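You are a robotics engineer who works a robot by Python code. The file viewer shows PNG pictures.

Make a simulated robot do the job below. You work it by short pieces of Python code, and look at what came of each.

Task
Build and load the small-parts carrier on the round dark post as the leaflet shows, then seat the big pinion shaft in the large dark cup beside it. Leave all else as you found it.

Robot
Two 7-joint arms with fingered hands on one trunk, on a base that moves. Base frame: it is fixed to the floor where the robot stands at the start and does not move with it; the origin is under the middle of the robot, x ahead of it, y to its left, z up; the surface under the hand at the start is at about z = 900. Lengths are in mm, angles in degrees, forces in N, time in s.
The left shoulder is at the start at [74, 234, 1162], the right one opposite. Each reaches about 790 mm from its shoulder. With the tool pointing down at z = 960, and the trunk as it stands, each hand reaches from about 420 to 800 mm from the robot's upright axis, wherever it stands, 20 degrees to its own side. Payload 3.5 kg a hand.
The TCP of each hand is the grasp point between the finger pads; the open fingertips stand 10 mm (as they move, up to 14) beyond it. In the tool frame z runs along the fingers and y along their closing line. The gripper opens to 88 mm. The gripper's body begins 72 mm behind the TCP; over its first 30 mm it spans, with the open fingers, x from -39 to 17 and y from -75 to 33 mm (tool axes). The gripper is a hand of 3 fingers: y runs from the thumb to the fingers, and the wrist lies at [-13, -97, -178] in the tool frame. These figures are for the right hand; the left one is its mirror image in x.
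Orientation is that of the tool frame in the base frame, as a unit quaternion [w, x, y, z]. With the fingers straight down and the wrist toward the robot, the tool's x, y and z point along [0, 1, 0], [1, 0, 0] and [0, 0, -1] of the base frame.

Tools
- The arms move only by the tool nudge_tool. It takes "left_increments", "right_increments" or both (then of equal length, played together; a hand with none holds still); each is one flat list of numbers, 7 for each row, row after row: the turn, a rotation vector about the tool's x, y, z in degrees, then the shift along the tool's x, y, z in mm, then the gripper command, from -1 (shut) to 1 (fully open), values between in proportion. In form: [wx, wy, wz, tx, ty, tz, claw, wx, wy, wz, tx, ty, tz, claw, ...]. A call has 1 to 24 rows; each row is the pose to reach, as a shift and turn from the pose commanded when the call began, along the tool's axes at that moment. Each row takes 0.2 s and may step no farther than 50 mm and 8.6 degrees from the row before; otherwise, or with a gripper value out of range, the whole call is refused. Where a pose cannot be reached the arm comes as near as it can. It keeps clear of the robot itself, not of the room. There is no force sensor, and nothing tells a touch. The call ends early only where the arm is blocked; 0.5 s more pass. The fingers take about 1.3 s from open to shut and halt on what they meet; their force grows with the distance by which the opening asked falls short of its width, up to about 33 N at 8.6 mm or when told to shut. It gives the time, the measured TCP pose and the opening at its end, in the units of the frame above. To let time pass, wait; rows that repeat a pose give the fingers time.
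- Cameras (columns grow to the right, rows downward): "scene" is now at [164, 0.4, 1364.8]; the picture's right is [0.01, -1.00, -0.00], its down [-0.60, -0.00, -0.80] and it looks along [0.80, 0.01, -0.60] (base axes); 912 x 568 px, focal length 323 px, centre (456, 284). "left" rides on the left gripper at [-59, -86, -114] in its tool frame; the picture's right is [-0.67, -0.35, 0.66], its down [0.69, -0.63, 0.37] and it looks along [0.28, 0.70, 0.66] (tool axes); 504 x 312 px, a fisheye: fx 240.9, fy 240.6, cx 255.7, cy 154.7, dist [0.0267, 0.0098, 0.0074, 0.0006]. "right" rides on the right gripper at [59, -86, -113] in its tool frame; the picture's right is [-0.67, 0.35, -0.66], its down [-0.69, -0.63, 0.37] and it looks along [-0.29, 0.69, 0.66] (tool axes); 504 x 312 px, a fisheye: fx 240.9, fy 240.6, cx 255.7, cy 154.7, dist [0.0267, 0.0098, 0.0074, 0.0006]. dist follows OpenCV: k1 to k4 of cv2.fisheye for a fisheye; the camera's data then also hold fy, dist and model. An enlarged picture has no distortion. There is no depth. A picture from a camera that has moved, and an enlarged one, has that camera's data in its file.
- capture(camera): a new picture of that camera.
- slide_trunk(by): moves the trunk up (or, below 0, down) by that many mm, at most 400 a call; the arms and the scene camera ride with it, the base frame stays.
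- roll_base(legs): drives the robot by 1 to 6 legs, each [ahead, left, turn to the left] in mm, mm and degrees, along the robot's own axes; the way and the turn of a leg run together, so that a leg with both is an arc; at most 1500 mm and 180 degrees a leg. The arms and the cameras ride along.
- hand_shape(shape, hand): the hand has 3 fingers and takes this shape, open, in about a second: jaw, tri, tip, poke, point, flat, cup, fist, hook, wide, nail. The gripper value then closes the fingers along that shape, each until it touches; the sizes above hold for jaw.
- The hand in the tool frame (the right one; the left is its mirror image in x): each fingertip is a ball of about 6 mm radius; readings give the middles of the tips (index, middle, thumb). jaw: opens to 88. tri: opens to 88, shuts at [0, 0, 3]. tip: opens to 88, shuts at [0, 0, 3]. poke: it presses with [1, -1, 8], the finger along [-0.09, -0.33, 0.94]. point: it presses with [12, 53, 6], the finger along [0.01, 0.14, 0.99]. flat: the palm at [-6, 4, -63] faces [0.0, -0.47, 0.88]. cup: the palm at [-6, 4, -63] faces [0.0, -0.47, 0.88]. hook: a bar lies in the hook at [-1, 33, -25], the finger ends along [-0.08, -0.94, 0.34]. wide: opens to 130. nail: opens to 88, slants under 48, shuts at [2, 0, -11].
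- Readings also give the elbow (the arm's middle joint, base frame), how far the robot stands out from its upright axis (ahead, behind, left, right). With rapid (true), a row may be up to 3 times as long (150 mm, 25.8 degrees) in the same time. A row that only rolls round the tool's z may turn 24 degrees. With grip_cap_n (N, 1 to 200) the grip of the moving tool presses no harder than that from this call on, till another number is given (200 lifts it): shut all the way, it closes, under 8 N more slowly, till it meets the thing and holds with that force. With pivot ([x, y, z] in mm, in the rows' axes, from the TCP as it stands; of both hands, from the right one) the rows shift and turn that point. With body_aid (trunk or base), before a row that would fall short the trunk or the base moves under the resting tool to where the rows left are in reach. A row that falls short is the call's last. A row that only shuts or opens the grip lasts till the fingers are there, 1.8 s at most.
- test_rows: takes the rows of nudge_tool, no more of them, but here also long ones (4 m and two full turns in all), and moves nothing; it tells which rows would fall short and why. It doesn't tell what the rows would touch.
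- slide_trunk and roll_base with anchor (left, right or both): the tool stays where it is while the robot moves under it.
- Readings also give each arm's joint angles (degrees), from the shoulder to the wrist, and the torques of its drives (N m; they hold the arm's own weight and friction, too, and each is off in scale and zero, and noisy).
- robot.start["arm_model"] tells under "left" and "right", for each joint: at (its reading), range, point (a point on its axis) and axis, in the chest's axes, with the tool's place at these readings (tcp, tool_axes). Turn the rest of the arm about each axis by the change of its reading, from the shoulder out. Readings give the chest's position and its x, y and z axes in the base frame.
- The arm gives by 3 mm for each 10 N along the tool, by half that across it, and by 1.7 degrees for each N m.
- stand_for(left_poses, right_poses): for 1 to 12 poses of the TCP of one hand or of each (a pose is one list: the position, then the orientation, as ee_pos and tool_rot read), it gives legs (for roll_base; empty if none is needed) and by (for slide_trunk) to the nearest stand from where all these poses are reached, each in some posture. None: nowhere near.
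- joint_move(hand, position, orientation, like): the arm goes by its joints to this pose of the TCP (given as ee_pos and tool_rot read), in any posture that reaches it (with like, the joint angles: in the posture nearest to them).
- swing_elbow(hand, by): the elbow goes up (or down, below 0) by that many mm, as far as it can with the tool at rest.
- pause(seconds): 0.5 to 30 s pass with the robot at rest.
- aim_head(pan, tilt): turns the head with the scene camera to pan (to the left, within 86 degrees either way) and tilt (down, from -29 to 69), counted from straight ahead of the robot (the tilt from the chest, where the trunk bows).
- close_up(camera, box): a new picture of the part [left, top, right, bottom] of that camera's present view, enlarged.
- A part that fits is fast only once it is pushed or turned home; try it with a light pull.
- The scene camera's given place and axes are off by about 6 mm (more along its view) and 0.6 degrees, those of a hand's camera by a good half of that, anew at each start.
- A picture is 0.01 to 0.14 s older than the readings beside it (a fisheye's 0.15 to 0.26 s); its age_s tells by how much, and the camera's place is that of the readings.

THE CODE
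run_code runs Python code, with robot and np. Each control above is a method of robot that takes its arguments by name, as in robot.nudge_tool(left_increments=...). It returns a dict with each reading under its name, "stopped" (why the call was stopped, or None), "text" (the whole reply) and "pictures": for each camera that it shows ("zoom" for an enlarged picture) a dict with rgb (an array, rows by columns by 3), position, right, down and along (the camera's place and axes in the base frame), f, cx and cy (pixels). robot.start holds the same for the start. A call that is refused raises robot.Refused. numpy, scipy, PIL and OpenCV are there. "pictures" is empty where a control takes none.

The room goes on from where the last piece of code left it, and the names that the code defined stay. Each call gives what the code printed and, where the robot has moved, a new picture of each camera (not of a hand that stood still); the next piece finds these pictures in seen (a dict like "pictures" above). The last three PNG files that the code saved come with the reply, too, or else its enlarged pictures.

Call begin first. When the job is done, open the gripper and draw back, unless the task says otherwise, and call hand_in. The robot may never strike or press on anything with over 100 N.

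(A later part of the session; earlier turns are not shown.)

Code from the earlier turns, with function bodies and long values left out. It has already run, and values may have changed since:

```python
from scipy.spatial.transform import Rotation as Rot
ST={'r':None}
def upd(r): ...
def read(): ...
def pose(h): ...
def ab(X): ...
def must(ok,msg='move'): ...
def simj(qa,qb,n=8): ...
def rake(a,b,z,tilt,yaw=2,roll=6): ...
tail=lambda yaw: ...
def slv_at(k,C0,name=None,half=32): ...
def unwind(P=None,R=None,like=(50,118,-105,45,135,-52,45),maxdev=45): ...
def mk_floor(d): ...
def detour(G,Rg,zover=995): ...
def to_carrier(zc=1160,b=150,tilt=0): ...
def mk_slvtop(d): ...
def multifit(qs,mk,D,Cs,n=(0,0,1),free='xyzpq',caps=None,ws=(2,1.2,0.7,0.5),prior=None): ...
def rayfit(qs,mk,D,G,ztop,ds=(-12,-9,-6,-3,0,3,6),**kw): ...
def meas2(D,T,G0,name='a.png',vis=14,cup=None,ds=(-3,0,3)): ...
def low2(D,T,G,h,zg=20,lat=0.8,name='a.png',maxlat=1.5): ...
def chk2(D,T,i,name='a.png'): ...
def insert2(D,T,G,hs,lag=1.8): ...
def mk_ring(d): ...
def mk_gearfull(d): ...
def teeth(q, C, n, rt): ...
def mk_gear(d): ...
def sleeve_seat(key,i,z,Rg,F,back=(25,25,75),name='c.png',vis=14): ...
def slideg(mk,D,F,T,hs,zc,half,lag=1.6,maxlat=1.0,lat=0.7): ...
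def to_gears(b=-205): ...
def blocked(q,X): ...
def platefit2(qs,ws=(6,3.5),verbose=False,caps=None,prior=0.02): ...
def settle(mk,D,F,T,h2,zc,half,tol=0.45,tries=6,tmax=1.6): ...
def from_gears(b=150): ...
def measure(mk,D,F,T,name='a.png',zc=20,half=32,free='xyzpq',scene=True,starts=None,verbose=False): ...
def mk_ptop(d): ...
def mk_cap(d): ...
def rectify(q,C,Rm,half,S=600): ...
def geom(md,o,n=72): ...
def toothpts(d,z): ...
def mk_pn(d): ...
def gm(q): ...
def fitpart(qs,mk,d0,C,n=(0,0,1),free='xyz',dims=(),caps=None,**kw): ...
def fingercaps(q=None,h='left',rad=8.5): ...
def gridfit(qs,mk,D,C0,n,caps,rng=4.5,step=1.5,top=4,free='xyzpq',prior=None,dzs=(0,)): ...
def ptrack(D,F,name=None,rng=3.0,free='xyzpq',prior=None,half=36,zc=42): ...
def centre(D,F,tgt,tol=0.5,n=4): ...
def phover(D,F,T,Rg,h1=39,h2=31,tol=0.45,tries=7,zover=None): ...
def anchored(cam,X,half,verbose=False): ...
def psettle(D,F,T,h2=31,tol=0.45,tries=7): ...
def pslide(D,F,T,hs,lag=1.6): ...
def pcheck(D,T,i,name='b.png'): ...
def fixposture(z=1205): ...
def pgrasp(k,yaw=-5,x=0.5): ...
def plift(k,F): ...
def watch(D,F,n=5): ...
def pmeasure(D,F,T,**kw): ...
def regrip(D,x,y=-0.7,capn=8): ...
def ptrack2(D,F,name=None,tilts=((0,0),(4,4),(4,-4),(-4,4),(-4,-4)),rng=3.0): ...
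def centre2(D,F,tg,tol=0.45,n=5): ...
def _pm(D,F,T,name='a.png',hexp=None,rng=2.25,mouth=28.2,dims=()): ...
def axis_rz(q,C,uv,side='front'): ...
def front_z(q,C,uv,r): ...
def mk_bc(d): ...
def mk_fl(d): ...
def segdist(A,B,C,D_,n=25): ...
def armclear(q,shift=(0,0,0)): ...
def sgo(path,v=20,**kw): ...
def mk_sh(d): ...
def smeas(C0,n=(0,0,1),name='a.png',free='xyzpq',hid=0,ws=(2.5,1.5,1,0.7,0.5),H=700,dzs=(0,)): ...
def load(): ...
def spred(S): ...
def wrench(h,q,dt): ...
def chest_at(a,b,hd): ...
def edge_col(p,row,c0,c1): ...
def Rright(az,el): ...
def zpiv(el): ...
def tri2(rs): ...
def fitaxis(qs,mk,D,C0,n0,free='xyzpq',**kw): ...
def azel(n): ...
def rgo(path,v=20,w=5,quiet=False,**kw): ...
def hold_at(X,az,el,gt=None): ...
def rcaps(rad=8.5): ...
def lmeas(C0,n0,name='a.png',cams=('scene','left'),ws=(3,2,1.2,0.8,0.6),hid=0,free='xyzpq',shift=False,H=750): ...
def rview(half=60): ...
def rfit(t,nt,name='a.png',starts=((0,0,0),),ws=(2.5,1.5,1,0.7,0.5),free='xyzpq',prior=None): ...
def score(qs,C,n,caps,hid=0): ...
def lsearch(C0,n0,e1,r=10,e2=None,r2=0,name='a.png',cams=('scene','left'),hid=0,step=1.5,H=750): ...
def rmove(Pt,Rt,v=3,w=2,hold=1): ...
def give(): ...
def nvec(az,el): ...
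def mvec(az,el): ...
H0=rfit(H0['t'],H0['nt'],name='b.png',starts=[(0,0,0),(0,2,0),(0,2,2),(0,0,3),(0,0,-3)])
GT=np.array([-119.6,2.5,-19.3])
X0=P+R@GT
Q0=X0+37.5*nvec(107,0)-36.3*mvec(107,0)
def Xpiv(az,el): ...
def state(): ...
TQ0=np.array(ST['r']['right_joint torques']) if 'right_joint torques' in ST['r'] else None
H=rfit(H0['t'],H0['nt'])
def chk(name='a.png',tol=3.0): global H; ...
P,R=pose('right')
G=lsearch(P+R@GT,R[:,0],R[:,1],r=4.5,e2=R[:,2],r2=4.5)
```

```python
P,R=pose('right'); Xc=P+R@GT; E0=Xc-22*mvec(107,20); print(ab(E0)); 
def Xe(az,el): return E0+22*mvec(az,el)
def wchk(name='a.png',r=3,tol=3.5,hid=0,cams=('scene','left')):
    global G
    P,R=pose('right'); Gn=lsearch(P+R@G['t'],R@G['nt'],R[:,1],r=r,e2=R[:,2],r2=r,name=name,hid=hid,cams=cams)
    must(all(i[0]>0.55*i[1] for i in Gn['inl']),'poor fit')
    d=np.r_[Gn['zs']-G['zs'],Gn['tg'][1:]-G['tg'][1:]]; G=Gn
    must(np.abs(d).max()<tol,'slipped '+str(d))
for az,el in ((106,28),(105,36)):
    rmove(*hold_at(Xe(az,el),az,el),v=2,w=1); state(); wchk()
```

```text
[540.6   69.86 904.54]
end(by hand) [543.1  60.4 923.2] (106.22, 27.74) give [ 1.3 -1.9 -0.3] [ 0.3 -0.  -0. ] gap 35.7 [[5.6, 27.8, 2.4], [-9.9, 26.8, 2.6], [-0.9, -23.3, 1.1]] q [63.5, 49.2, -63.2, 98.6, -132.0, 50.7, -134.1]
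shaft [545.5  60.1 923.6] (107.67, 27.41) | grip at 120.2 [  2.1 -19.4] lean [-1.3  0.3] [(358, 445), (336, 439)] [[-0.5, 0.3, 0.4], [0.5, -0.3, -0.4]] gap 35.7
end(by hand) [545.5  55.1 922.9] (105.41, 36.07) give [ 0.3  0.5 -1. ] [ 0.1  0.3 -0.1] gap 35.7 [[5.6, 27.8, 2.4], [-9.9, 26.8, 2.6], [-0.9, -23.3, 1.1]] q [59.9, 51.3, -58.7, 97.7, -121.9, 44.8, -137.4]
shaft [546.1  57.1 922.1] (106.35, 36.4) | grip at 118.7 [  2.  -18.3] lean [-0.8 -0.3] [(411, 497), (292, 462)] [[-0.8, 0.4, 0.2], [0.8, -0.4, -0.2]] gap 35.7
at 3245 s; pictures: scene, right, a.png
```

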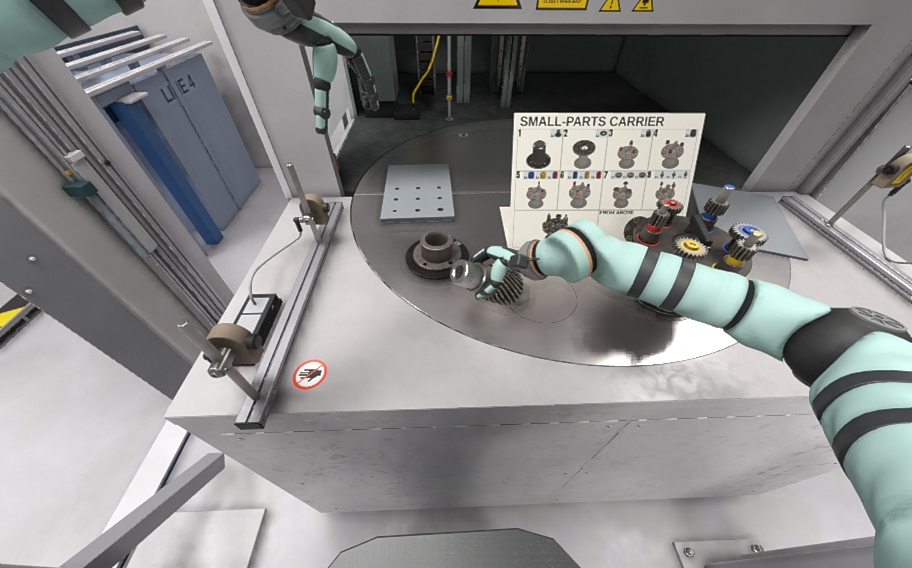

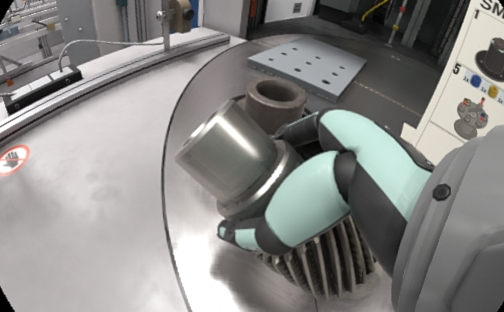

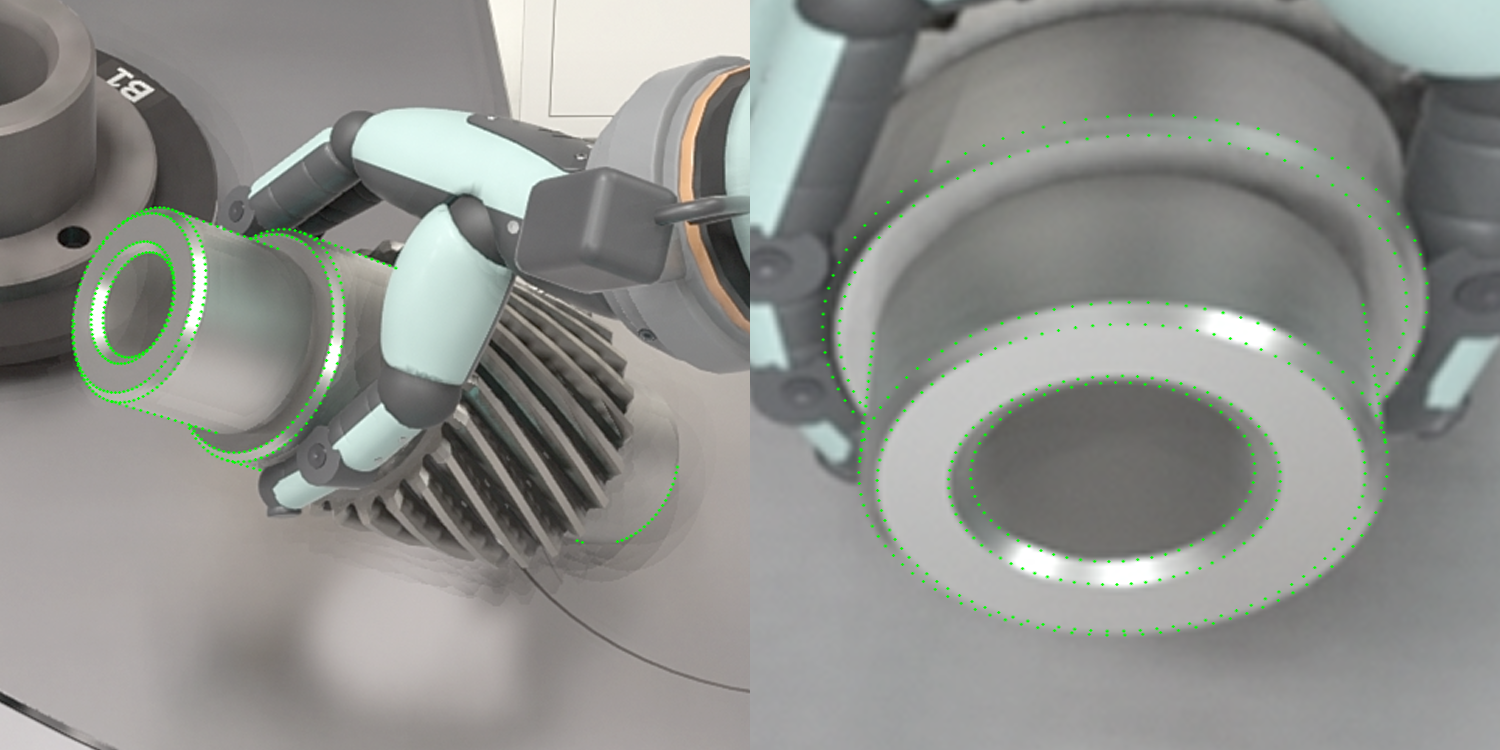

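```python
for az,el in ((102,45),(97.5,55),(92,65)):
    rmove(*hold_at(Xe(az,el),az,el),v=2.5,w=1.2); state(); wchk(); print(ab(ST['r']['right_elbow']).round(),ST['r']['right_joint torques'])
```

```text
end(by hand) [543.8  54.3 919. ] (101.6, 45.25) give [-0.2  1.  -0.4] [-0.1  0.  -0. ] gap 35.6 [[3.6, 28.1, 3.2], [-11.5, 27.5, 3.7], [-1.6, -22.7, 1.7]] q [55.8, 52.3, -53.8, 96.3, -113.0, 40.2, -138.9]
shaft [546.1  54.4 920.6] (103.55, 44.57) | grip at 118.8 [  1.9 -19.3] lean [-1.4  0.7] [(422, 508), (234, 462)] [[-0.9, 0.3, 0.1], [0.9, -0.3, -0.1]] gap 35.6
Traceback (most recent call last):
  File "code226", line 2, in <module>
    rmove(*hold_at(Xe(az,el),az,el),v=2.5,w=1.2); state(); wchk(); print(ab(ST['r']['right_elbow']).round(),ST['r']['right_joint torques'])
                                                           ~~~~^^
  File "code225", line 6, in wchk
    must(all(i[0]>0.55*i[1] for i in Gn['inl']),'poor fit')
    ~~~~^^^^^^^^^^^^^^^^^^^^^^^^^^^^^^^^^^^^^^^^^^^^^^^^^^^
  File "code72", line 7, in must
    if not ok: raise Halt(msg)
               ^^^^^^^^^^^^^^^
Halt: poor fit
at 3248 s; pictures: scene, right, a.png
```

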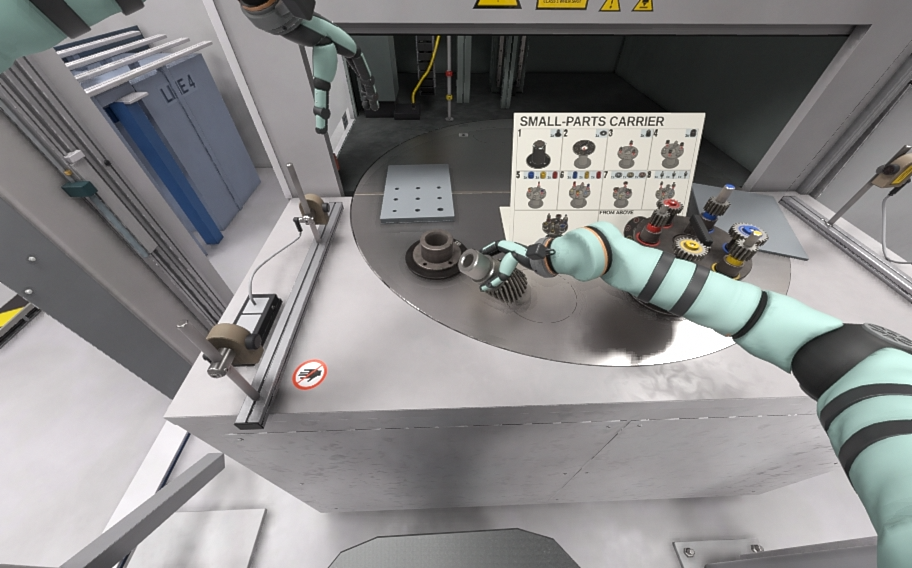

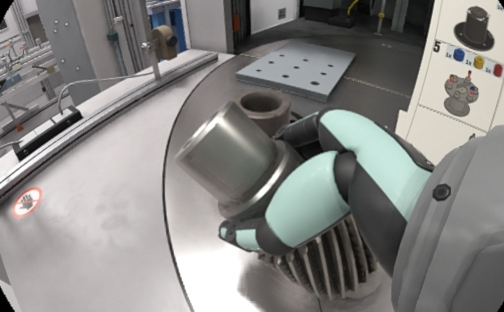

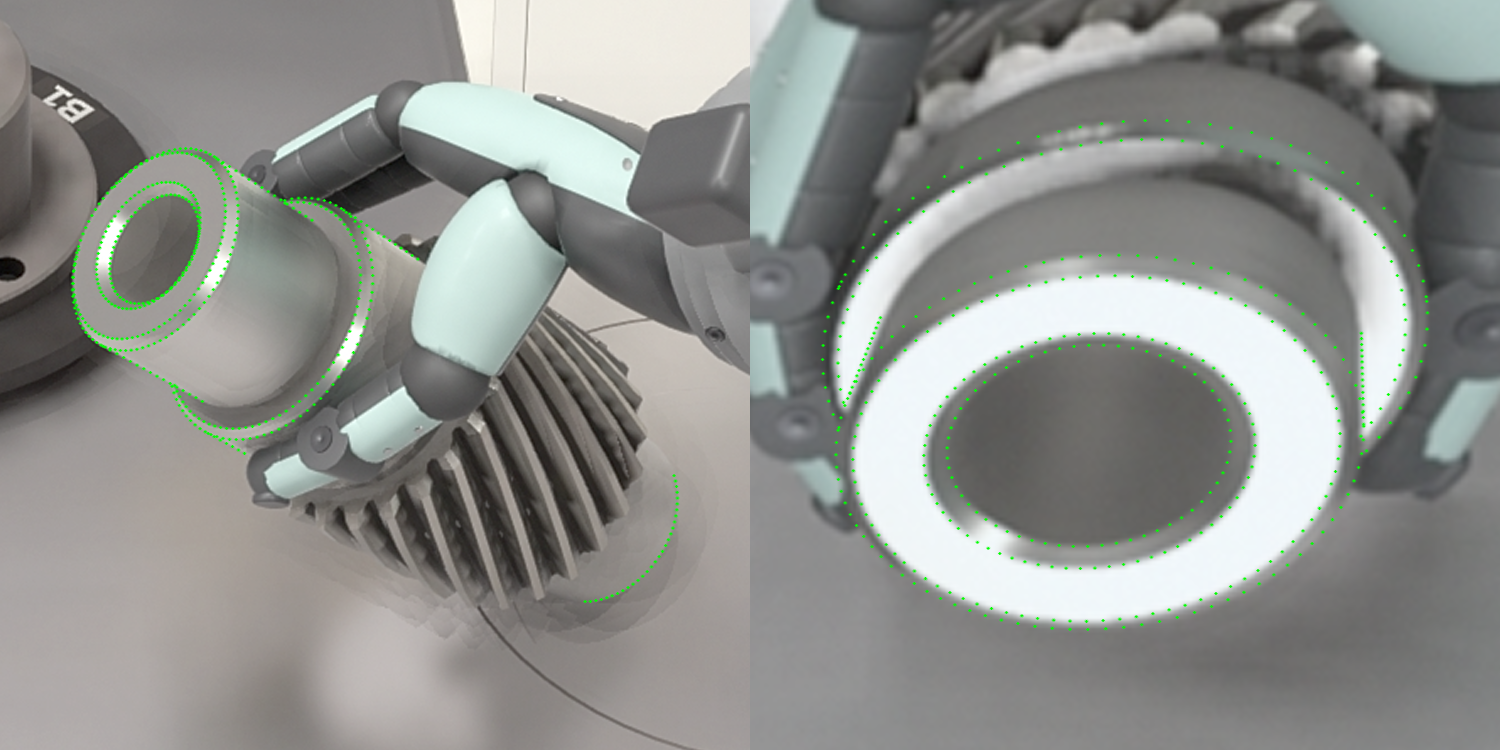

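```python
def wchk(name='a.png',r=3,tol=3.5,hid=0,cams=('scene','left')):
    global G
    P,R=pose('right'); Gn=lsearch(P+R@G['t'],R@G['nt'],R[:,1],r=r,e2=R[:,2],r2=r,name=name,hid=hid,cams=cams)
    must(Gn['inl'][0][0]>0.55*Gn['inl'][0][1] and all(i[0]>0.35*i[1] for i in Gn['inl']),'poor fit')
    d=np.r_[Gn['zs']-G['zs'],Gn['tg'][1:]-G['tg'][1:]]; G=Gn
    must(np.abs(d).max()<tol,'slipped '+str(d))
for az,el in ((97.5,55),(92,65),(84,75)):
    rmove(*hold_at(Xe(az,el),az,el),v=2.5,w=1.2); state(); wchk(); print(ab(ST['r']['right_elbow']).round(),ST['r']['right_joint torques'])
```

```text
end(by hand) [540.9  51.3 917.4] (96.79, 54.74) give [ 1.1  1.1 -0.2] [ 0.2 -0.2  0.3] gap 35.4 [[3.6, 28.1, 3.2], [-9.9, 26.9, 3.0], [-3.9, -22.3, 1.6]] q [50.3, 52.9, -48.3, 95.9, -105.8, 34.7, -138.6]
shaft [544.1  52.1 917.6] (99.85, 54.23) | grip at 119.3 [  2.1 -18.1] lean [-1.8  0.5] [(453, 519), (140, 489)] [[0.1, -0.4, -0.2], [0.1, 2.4, 3.1]] gap 35.4
Traceback (most recent call last):
  File "code227", line 8, in <module>
    rmove(*hold_at(Xe(az,el),az,el),v=2.5,w=1.2); state(); wchk(); print(ab(ST['r']['right_elbow']).round(),ST['r']['right_joint torques'])
                                                           ~~~~^^
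  File "code227", line 4, in wchk
    must(Gn['inl'][0][0]>0.55*Gn['inl'][0][1] and all(i[0]>0.35*i[1] for i in Gn['inl']),'poor fit')
    ~~~~^^^^^^^^^^^^^^^^^^^^^^^^^^^^^^^^^^^^^^^^^^^^^^^^^^^^^^^^^^^^^^^^^^^^^^^^^^^^^^^^^^^^^^^^^^^^
  File "code72", line 7, in must
    if not ok: raise Halt(msg)
               ^^^^^^^^^^^^^^^
Halt: poor fit
at 3251 s; pictures: scene, right, a.png
```

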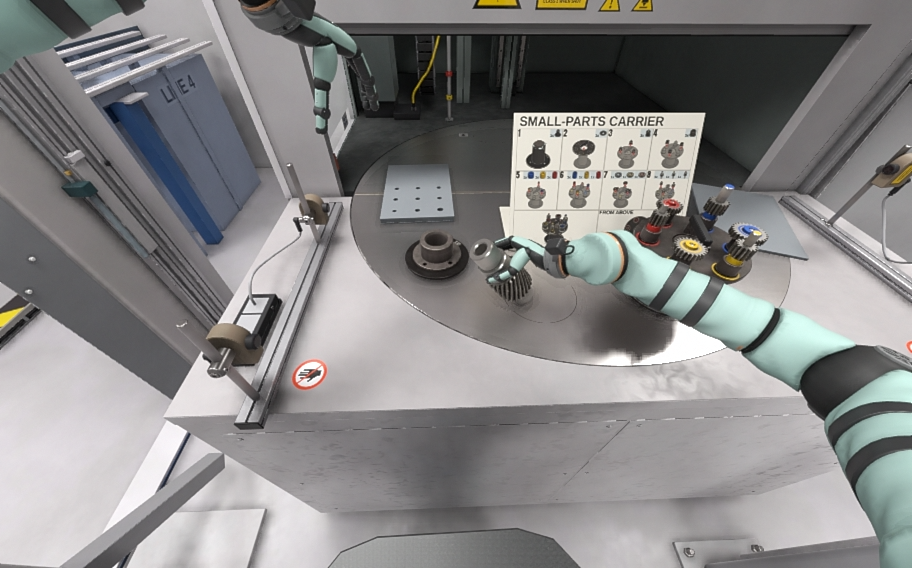

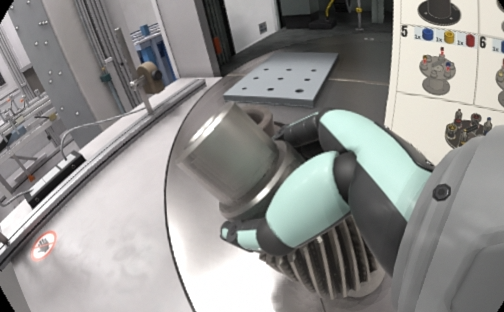

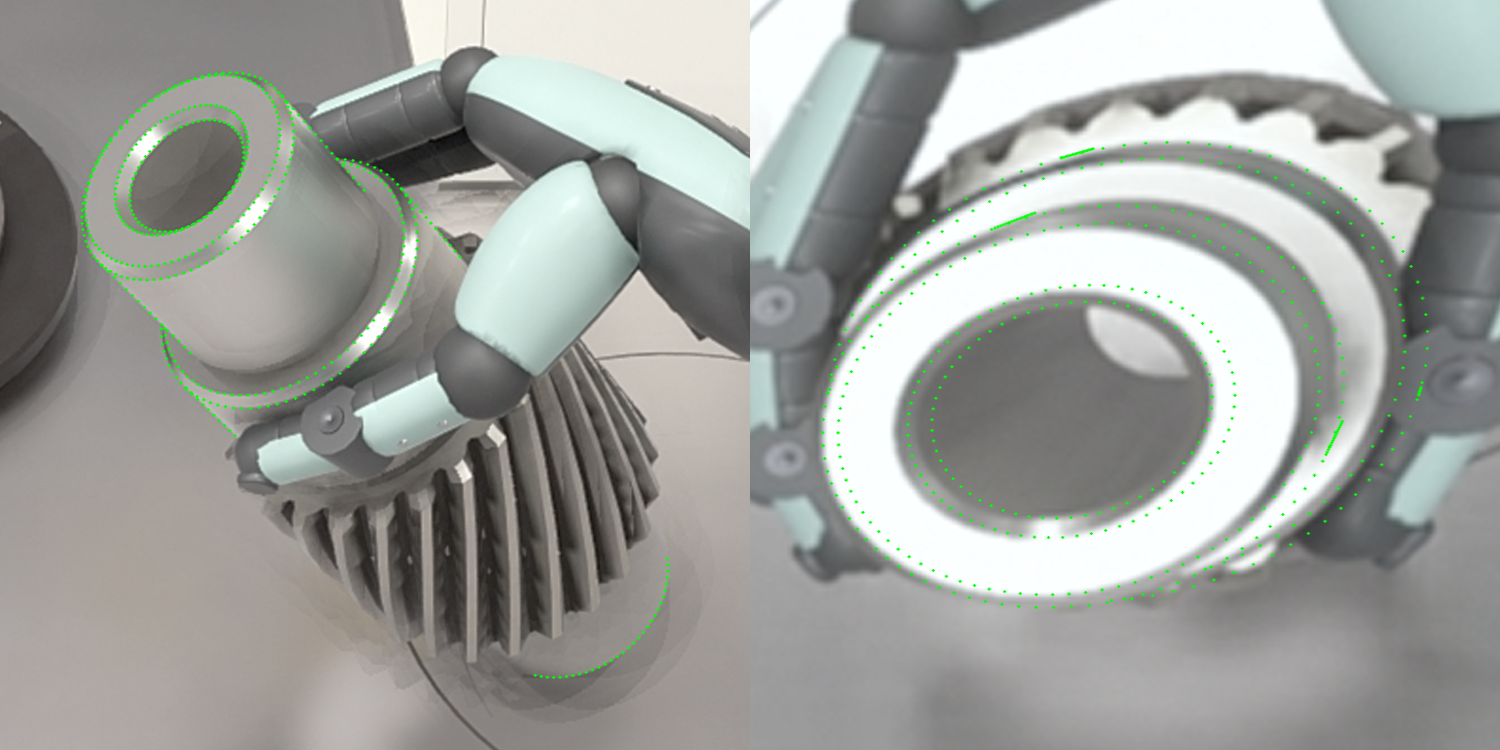

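```python
def wchk(name='a.png',r=3,tol=3.5,hid=0,cams=('scene','left')):
    global G
    P,R=pose('right'); Gn=lsearch(P+R@G['t'],R@G['nt'],R[:,1],r=r,e2=R[:,2],r2=r,name=name,hid=hid,cams=cams)
    must(Gn['inl'][0][0]>0.6*Gn['inl'][0][1],'poor fit')
    d=np.r_[Gn['zs']-G['zs'],Gn['tg'][1:]-G['tg'][1:]]; G=Gn
    must(np.abs(d).max()<tol,'slipped '+str(d))
for az,el in ((92,65),(84,75),(77,83)):
    rmove(*hold_at(Xe(az,el),az,el),v=2.5,w=1.2); state(); wchk(); print(ab(ST['r']['right_elbow']).round(),ST['r']['right_joint torques'])
```

```text
end(by hand) [541.2  50.1 915.4] (91.4, 65.21) give [ 0.6  1.3 -2.1] [-0.  -0.4  0.6] gap 35.4 [[4.3, 26.6, 2.4], [-10.0, 26.5, 2.7], [-3.9, -22.3, 1.6]] q [43.4, 52.3, -42.0, 95.7, -98.6, 27.8, -138.7]
shaft [544.5  50.8 912.8] (93.22, 64.39) | grip at 121.7 [  4.1 -15.9] lean [-0.8  0.8] [(106, 514), (233, 471)] [[0.5, -0.4, -0.8], [-2.5, 0.4, 0.9]] gap 35.4
Traceback (most recent call last):
  File "code228", line 8, in <module>
    rmove(*hold_at(Xe(az,el),az,el),v=2.5,w=1.2); state(); wchk(); print(ab(ST['r']['right_elbow']).round(),ST['r']['right_joint torques'])
                                                           ~~~~^^
  File "code228", line 4, in wchk
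    must(Gn['inl'][0][0]>0.6*Gn['inl'][0][1],'poor fit')
    ~~~~^^^^^^^^^^^^^^^^^^^^^^^^^^^^^^^^^^^^^^^^^^^^^^^^
  File "code72", line 7, in must
    if not ok: raise Halt(msg)
               ^^^^^^^^^^^^^^^
Halt: poor fit
at 3254 s; pictures: scene, right, a.png
```

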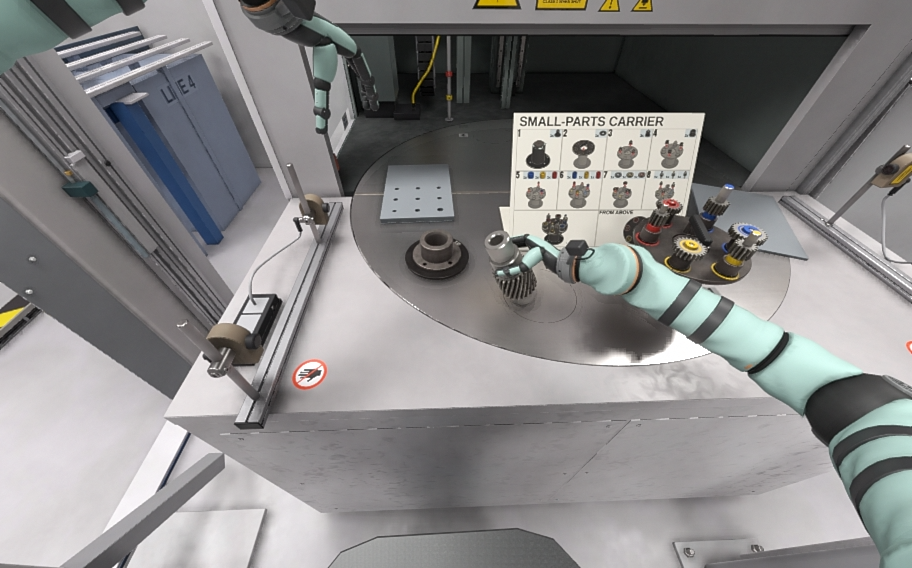

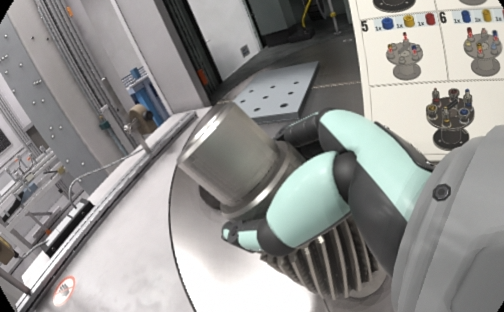

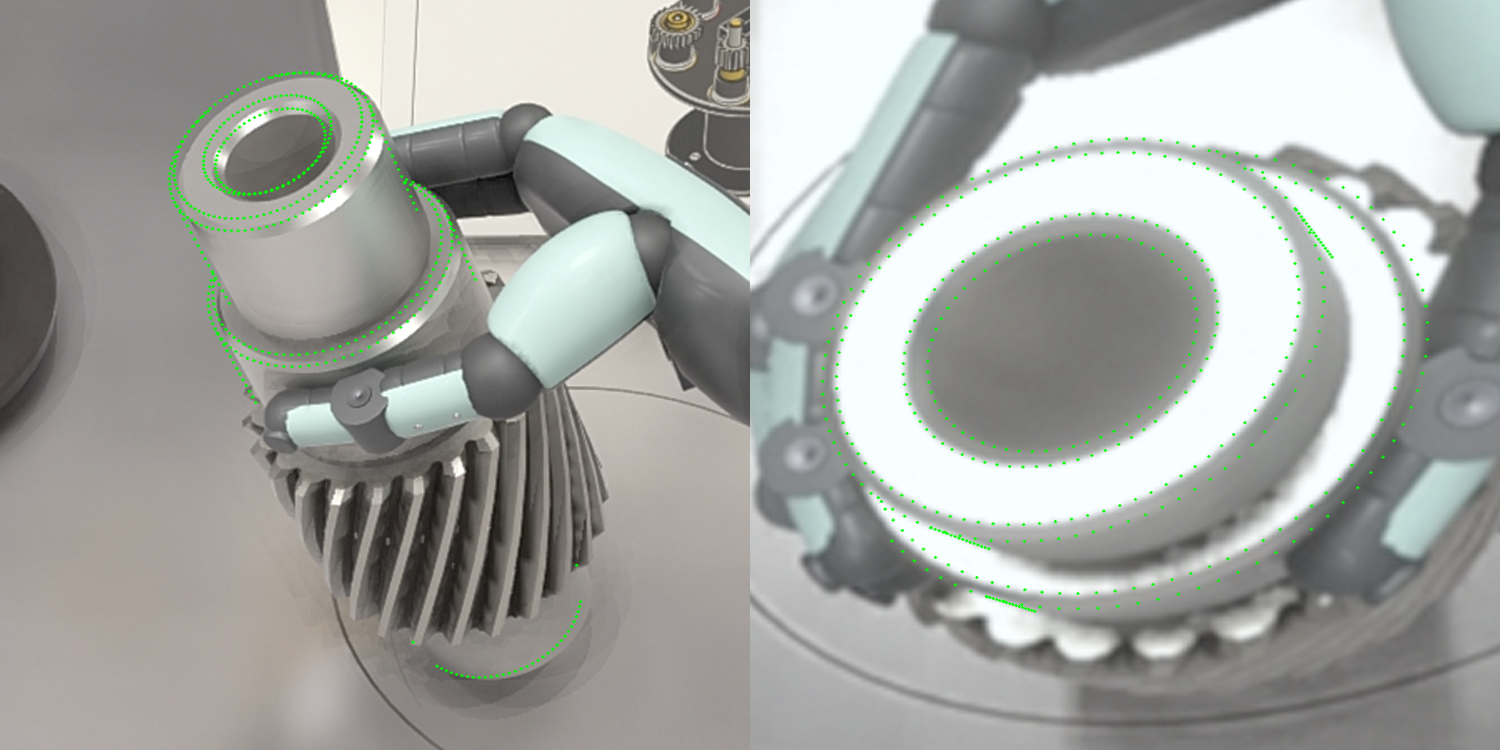

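```python
P,R=pose('right')
G=lsearch(P+R@GT,R@np.array([1,-0.02,0.005]),R[:,1],r=3,e2=R[:,2],r2=3,cams=('scene',),name='b.png')
H=rfit(H0['t'],H0['nt'],starts=((0,0,0),(1,0,0),(-1,0,0),(0,1,0),(0,0,1)))
```

```text
shaft [542.9  49.1 913.9] (94.98, 64.29) | grip at 121.4 [  0.9 -17.8] lean [-1.5  0.9] [(419, 502)] [[0.0, -0.0, -0.0]] gap 35.4
in hand: grip at 117.8 [  1.4 -16.9] lean [-1.2  1.9] [(156, 370)] | world [542.5  49.6 917.8] (94.08, 63.29) gap 35.4
at 3254 s; pictures: b.png, a.png
```

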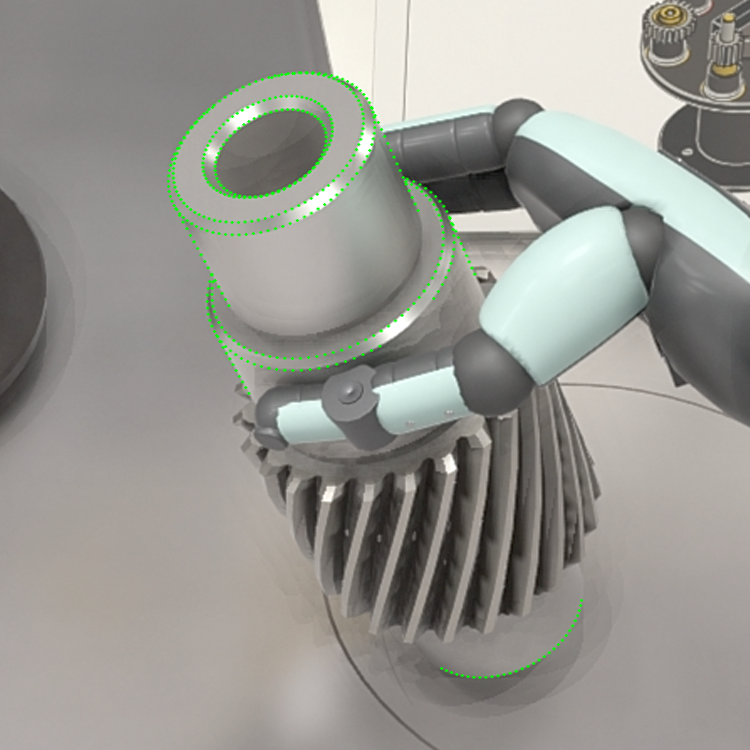

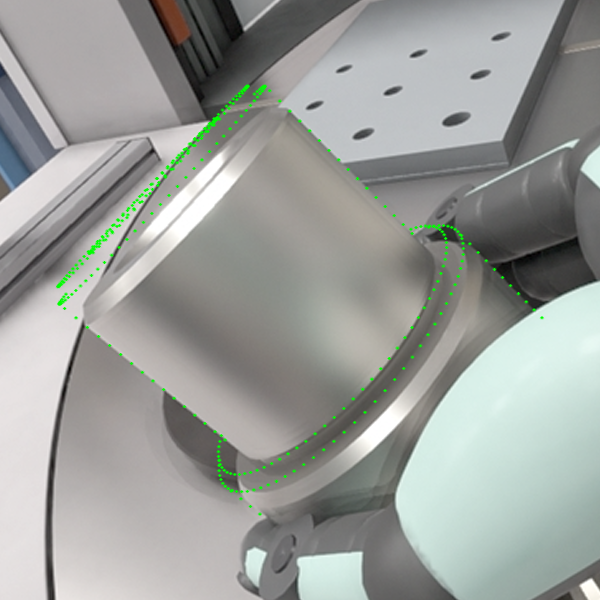

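```python
H=rfit(H0['t'],H0['nt'],starts=[(dx,dy,dz) for dx in (-2,-3.5,-5) for dy in (-1,1) for dz in (-1,1)])
```

```text
in hand: grip at 122.5 [  1.9 -16.4] lean [-1.8  1.3] [(283, 359)] | world [544.5  49.1 912.8] (95.54, 63.87) gap 35.4
at 3254 s; pictures: a.png
```

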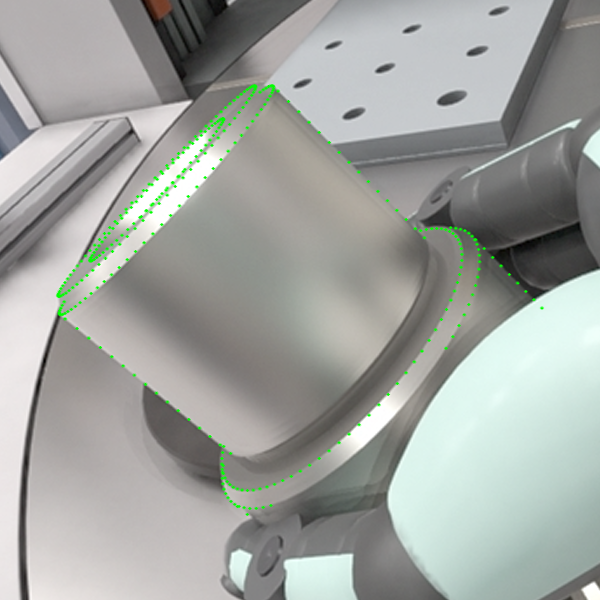

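```python
def unit(v): v=np.array(v,float); return v/np.linalg.norm(v)
IH={}
def setih(zs,tg,lean):
    nt=unit([1,np.radians(lean[0]),np.radians(lean[1])]); IH['nt']=nt; IH['t']=np.r_[0,tg]-nt*zs
def hold2(X,az,el):
    ax=np.cross(IH['nt'],[1,0,0]); Rc=Rot.from_rotvec(ax).as_matrix(); R=Rright(az,el)@Rc; return X-R@IH['t'],R
def state():
    r=ST['r']; P,R=pose('right'); print('end(by hand)',ab(P+R@IH['t']).round(1),azel(R@IH['nt']),'give',*give(),'gap',r['right_finger_gap'],r['right_fingertips'],'q',r['right_joint angles'],'tq',r['right_joint torques'])
def rchk(name='a.png',tol=3.5):
    global H
    Hn=rfit(H['t'],H['nt'],name=name,starts=[(dx,0,0) for dx in (1.5,0,-1.5,-3,-4.5)]+[(0,1.2,0),(0,-1.2,0),(0,0,1.2),(0,0,-1.2)])
    must(Hn['inl'][0][0]>0.5*Hn['inl'][0][1],'poor fit')
    d=np.r_[Hn['zs']-H['zs'],Hn['tg'][1:]-H['tg'][1:]]; H=Hn
    must(np.abs(d).max()<tol,'slipped '+str(d))
setih(122,(2.5,-19.3),(-2.2,0.3)); state()
P,R=pose('right'); n=R@IH['nt']; az_,el_=azel(n); E0=P+R@IH['t']-22*mvec(az_,el_); print(ab(E0)); E0[2]=903
for az,el in ((86,74),(78,82)):
    rmove(*hold2(Xe(az,el),az,el),v=2.5,w=1.2); state(); rchk()
```

```text
end(by hand) [545.9  48.7 913.6] (96.58, 64.84) give [ 0.6  1.3 -2.1] [-0.  -0.4  0.6] gap 35.4 [[4.3, 26.6, 2.4], [-10.0, 26.5, 2.7], [-3.9, -22.3, 1.6]] q [43.4, 52.3, -42.0, 95.7, -98.6, 27.8, -138.7] tq [25.32, 6.73, 9.07, 7.12, 1.27, -1.74, 0.23]
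[543.63  68.49 904.21]
end(by hand) [543.9  47.4 908.5] (87.32, 73.77) give [-0.1  0.9 -1.2] [ 0.2 -0.2  0.1] gap 34.8 [[4.3, 26.6, 2.4], [-10.0, 26.5, 2.7], [-2.8, -23.9, 1.7]] q [38.0, 51.3, -37.4, 95.8, -95.4, 22.0, -134.6] tq [21.66, 7.85, 7.66, 7.08, 0.96, -1.39, 0.18]
in hand: grip at 122.0 [  1.9 -16.8] lean [-2.2  1.4] [(316, 370)] | world [543.2  47.5 908.6] (87.18, 72.63) gap 34.8
end(by hand) [538.7  46.6 905.8] (81.89, 82.15) give [ 1.5  1.6 -1.1] [ 0.2  0.4 -0. ] gap 34.8 [[4.3, 26.6, 2.4], [-8.8, 26.3, 3.2], [-3.0, -21.5, 0.7]] q [29.2, 46.9, -29.9, 98.9, -109.7, 15.5, -118.5] tq [20.04, 6.53, 5.95, 8.53, 0.59, -1.3, 0.22]
in hand: grip at 122.0 [  2.1 -17.3] lean [-2.4  1.3] [(274, 365)] | world [538.8  46.5 905.8] (83.03, 81.15) gap 34.8
at 3260 s; pictures: scene, right, a.png
```

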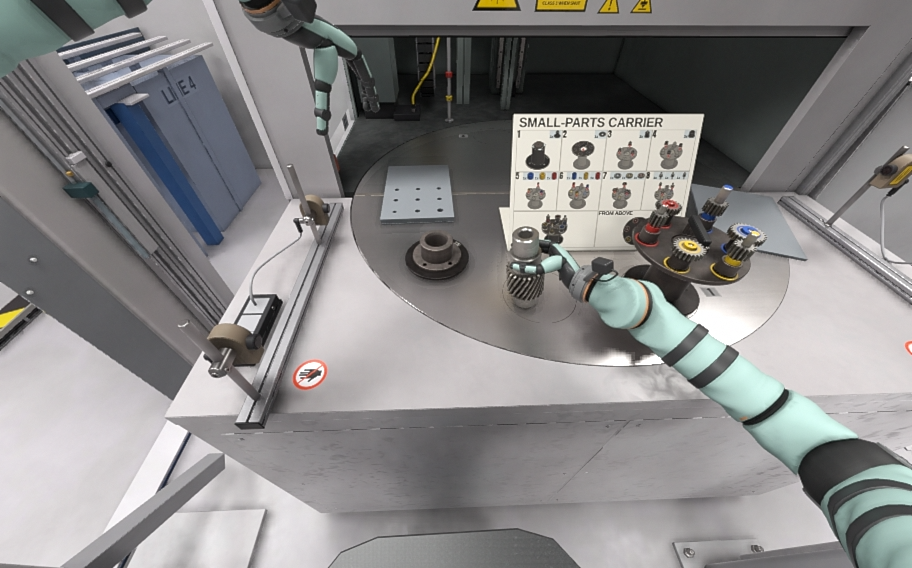

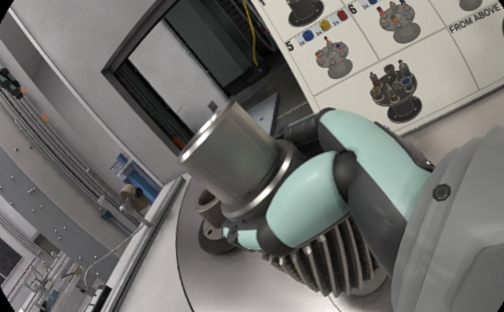

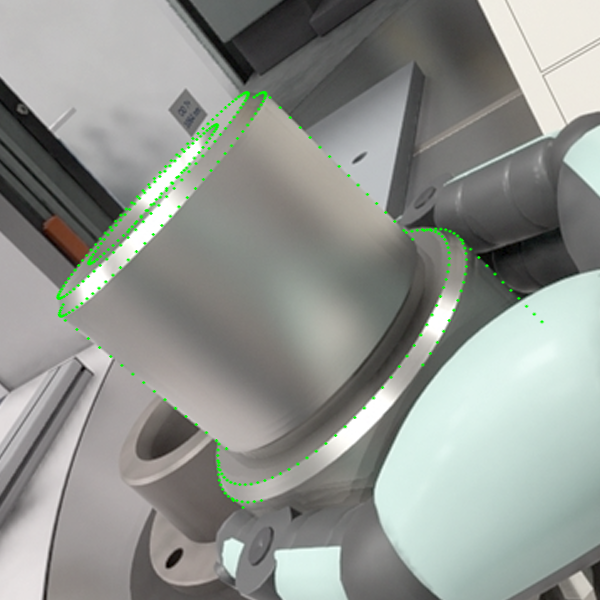

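```python
print(ab(ST['r']['right_elbow']).round())
Xs=Xe(78,90); print(ab(Xs))
rmove(*hold2(Xs,75,90),v=2,w=1); state(); print(ab(ST['r']['right_elbow']).round()); rchk(name=None)
P,R=pose('right'); G=lsearch(P+R@IH['t'],R@IH['nt'],R[:,1],r=3,e2=R[:,2],r2=3)
```

```text
[ 161. -219. 1032.]
[539.06  46.97 903.  ]
end(by hand) [540.6  47.4 902.2] (165.53, 89.96) give [-0.1  1.1 -0.3] [0.2 0.4 0.5] gap 34.4 [[4.0, 26.6, 2.5], [-8.8, 24.9, 2.3], [-3.0, -21.5, 0.7]] q [24.8, 44.3, -26.8, 97.9, -92.2, 9.1, -131.7] tq [20.74, 7.0, 5.82, 8.66, 0.52, -1.1, 0.21]
[ 144. -211. 1012.]
in hand: grip at 122.1 [  1.9 -17.7] lean [-1.8  1.6] [(254, 345)] | world [538.9  46.6 902.2] (60.71, 88.66) gap 34.4
shaft [537.3  46.8 904.7] (47.72, 88.72) | grip at 119.6 [  0.8 -18.4] lean [-1.6  1.4] [(399, 500), (301, 492)] [[-0.7, 0.2, -0.1], [0.7, -0.2, 0.1]] gap 34.4
at 3262 s; pictures: scene, right, a.png
```

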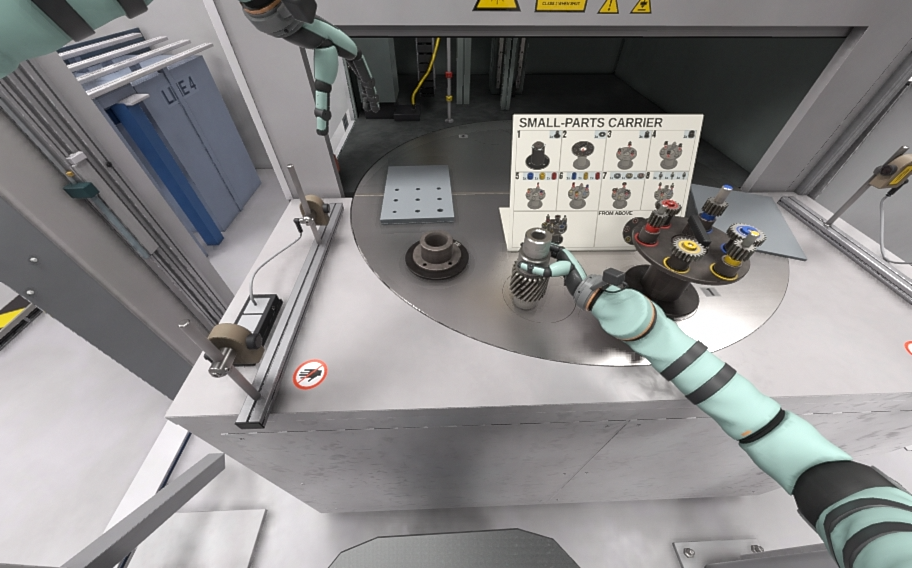

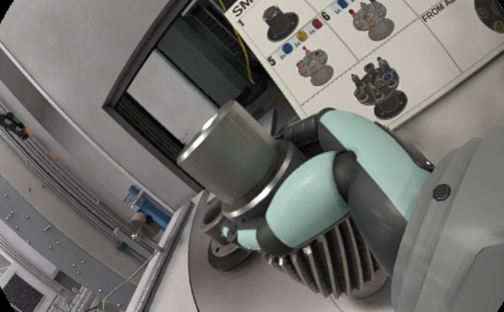

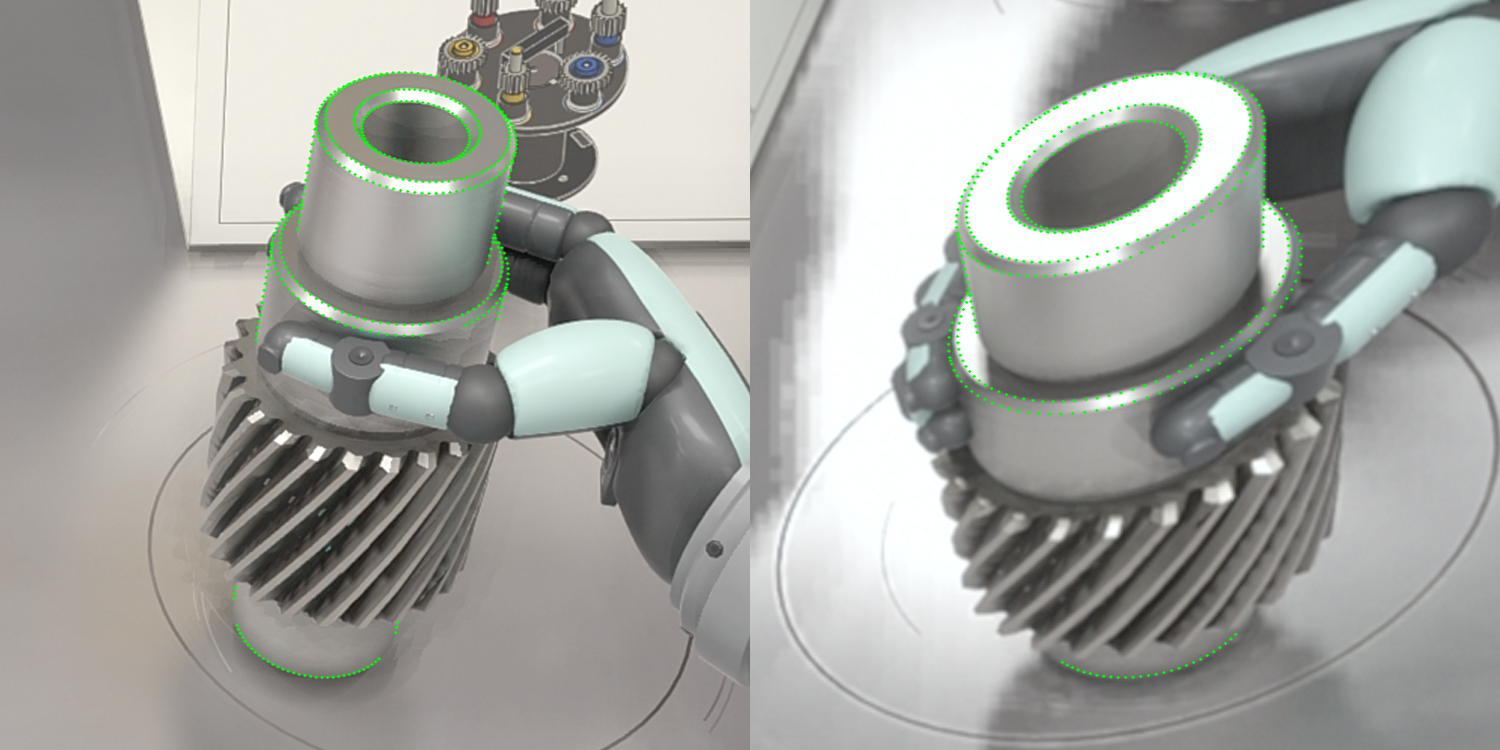

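```python
setih(120.5,(1.1,-18.7),(-1.7,1.2)); P,R=pose('right'); Xs=P+R@IH['t']; print(ab(Xs))
rmove(*hold2(Xs,75,90),v=1,w=0.5); state(); rchk(name=None)
def tq(n=4): return np.mean([read()['right_joint torques'] for _ in range(n)],0)
TQ1=tq(); q1=ST['r']['right_joint angles']
for k in range(3):
    P,R=pose('right'); rmove(P+[0,0,3],R,v=1); state(); rchk(name='a.png' if k==2 else None,tol=4.5); print('  wrench',wrench('right',q1,tq(2)-TQ1))
```

```text
[537.85  46.81 903.78]
end(by hand) [535.8  46.6 903.6] (-2.11, 89.73) give [ 1.6  1.3 -0.1] [0.2 0.2 0.1] gap 34.4 [[4.0, 26.6, 2.5], [-8.8, 24.9, 2.3], [-3.0, -21.5, 0.7]] q [23.3, 41.9, -23.5, 97.3, -85.0, 12.5, -142.7] tq [21.3, 6.47, 5.98, 10.07, 0.87, -0.93, 0.22]
in hand: grip at 122.4 [  2.  -17.8] lean [-2.   1.3] [(271, 364)] | world [537.3  46.9 901.7] (72.69, 89.81) gap 34.4
end(by hand) [535.3  48.2 906.1] (-28.08, 89.37) give [1.5 0.4 0.3] [-0.1 -0.1 -0. ] gap 34.3 [[4.0, 26.6, 2.5], [-9.7, 25.1, 2.9], [-6.2, -21.2, 1.1]] q [23.7, 42.9, -24.4, 97.9, -86.0, 11.7, -139.8] tq [24.91, 6.96, 8.13, 12.06, 0.88, -1.52, 0.17]
in hand: grip at 124.6 [  2.4 -18.4] lean [-2.6  1.4] [(305, 375)] | world [538.3  47.1 902. ] (146.07, 89.69) gap 34.3
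  wrench (array([ 1.9, -0.1,  5.5]), array([-0.51,  0.  ,  0.18]))
end(by hand) [536.4  48.6 910.2] (-36.51, 89.31) give [ 0.3  0.1 -0.8] [-0.2 -0.1  0. ] gap 34.0 [[4.3, 25.5, 1.3], [-9.9, 23.9, 3.4], [-7.9, -20.4, 1.6]] q [24.0, 43.4, -24.9, 98.4, -86.8, 10.9, -138.0] tq [26.56, 7.3, 9.32, 12.75, 1.02, -1.78, 0.21]
in hand: grip at 126.8 [  2.3 -19.8] lean [-3.4  1. ] [(291, 348)] | world [540.9  46.8 903.8] (-171.85, 88.87) gap 34.0
  wrench (array([ 2.2, -1.2,  9.1]), array([-0.84,  0.17,  0.42]))
end(by hand) [535.7  48.9 912.3] (-37.41, 89.23) give [1.  0.  0.1] [-0.3 -0.2 -0. ] gap 33.7 [[4.4, 24.9, 1.8], [-9.9, 23.9, 3.4], [-9.2, -20.0, 0.1]] q [24.1, 43.9, -25.1, 98.7, -87.3, 10.5, -136.9] tq [27.12, 7.55, 9.44, 13.11, 1.04, -1.86, 0.29]
in hand: grip at 128.4 [  2.1 -20.8] lean [-4.7 -0.3] [(287, 343)] | world [543.4  48.1 904.4] (-157.05, 87.12) gap 33.7
  wrench (array([ 2.1, -1.5, 10.1]), array([-0.93,  0.23,  0.46]))
at 3273 s; pictures: scene, right, a.png
```

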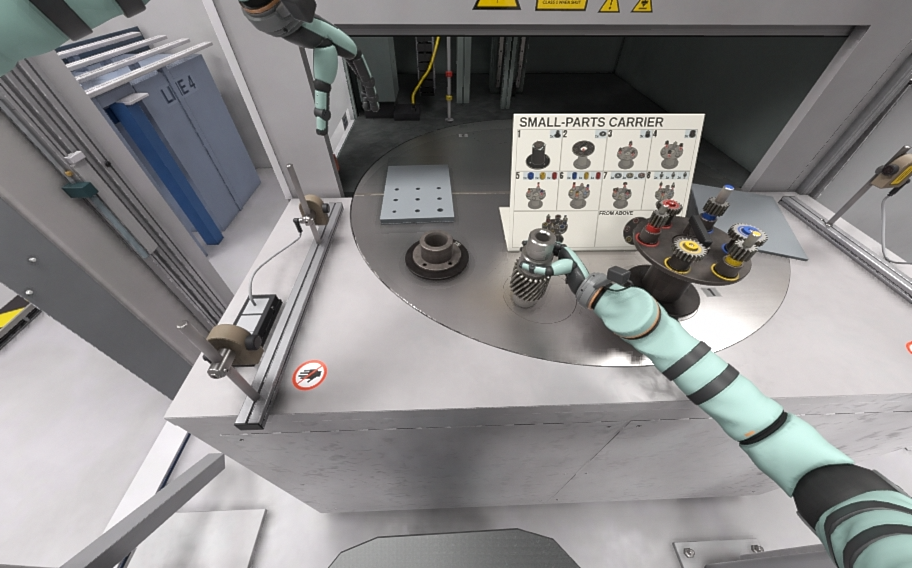

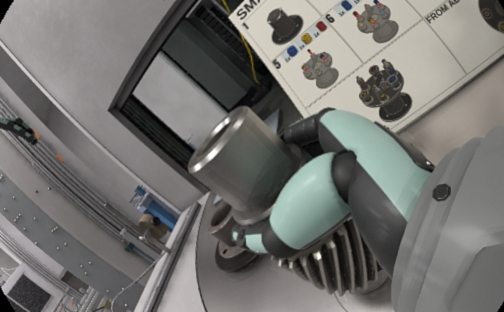

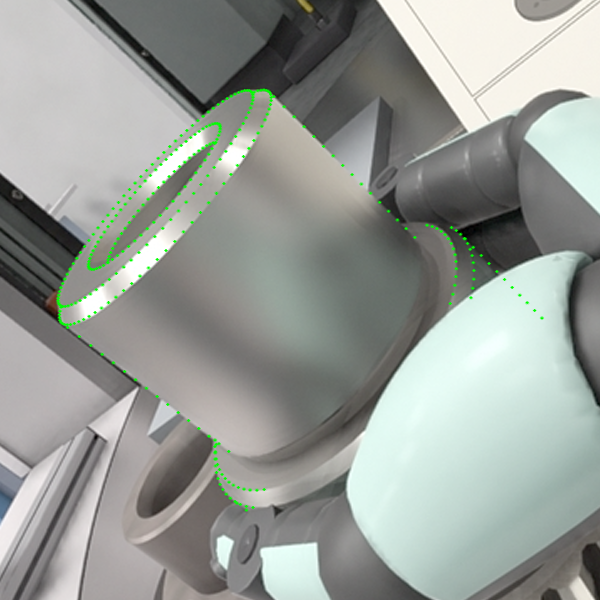

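```python
P,R=pose('right'); G=lsearch(P+R@(H['t']+[2,-1,-1]),R@unit([1,-0.075,-0.01]),R[:,1],r=4.5,e2=R[:,2],r2=4.5,name='b.png')
upd(robot.pause(seconds=3)); state(); rchk(name=None)
```

```text
shaft [543.6  47.9 905.4] (-154.12, 86.92) | grip at 127.4 [  2.4 -21.5] lean [-4.7 -0.5] [(357, 472), (298, 434)] [[-0.8, 0.9, 0.4], [0.7, -0.9, -0.4]] gap 33.7
end(by hand) [535.7  48.9 912.3] (-36.51, 89.31) give [ 1.  -0.1  0.1] [-0.2 -0.1  0. ] gap 33.7 [[4.4, 24.9, 1.8], [-9.9, 23.9, 3.4], [-9.2, -20.0, 0.1]] q [24.1, 43.9, -25.1, 98.7, -87.3, 10.5, -136.9] tq [26.82, 8.01, 9.37, 12.98, 1.04, -1.82, 0.28]
in hand: grip at 128.4 [  2.1 -20.8] lean [-4.7 -0.3] [(292, 343)] | world [543.5  48.1 904.4] (-158.51, 87.09) gap 33.7
at 3276 s; pictures: scene, b.png
```

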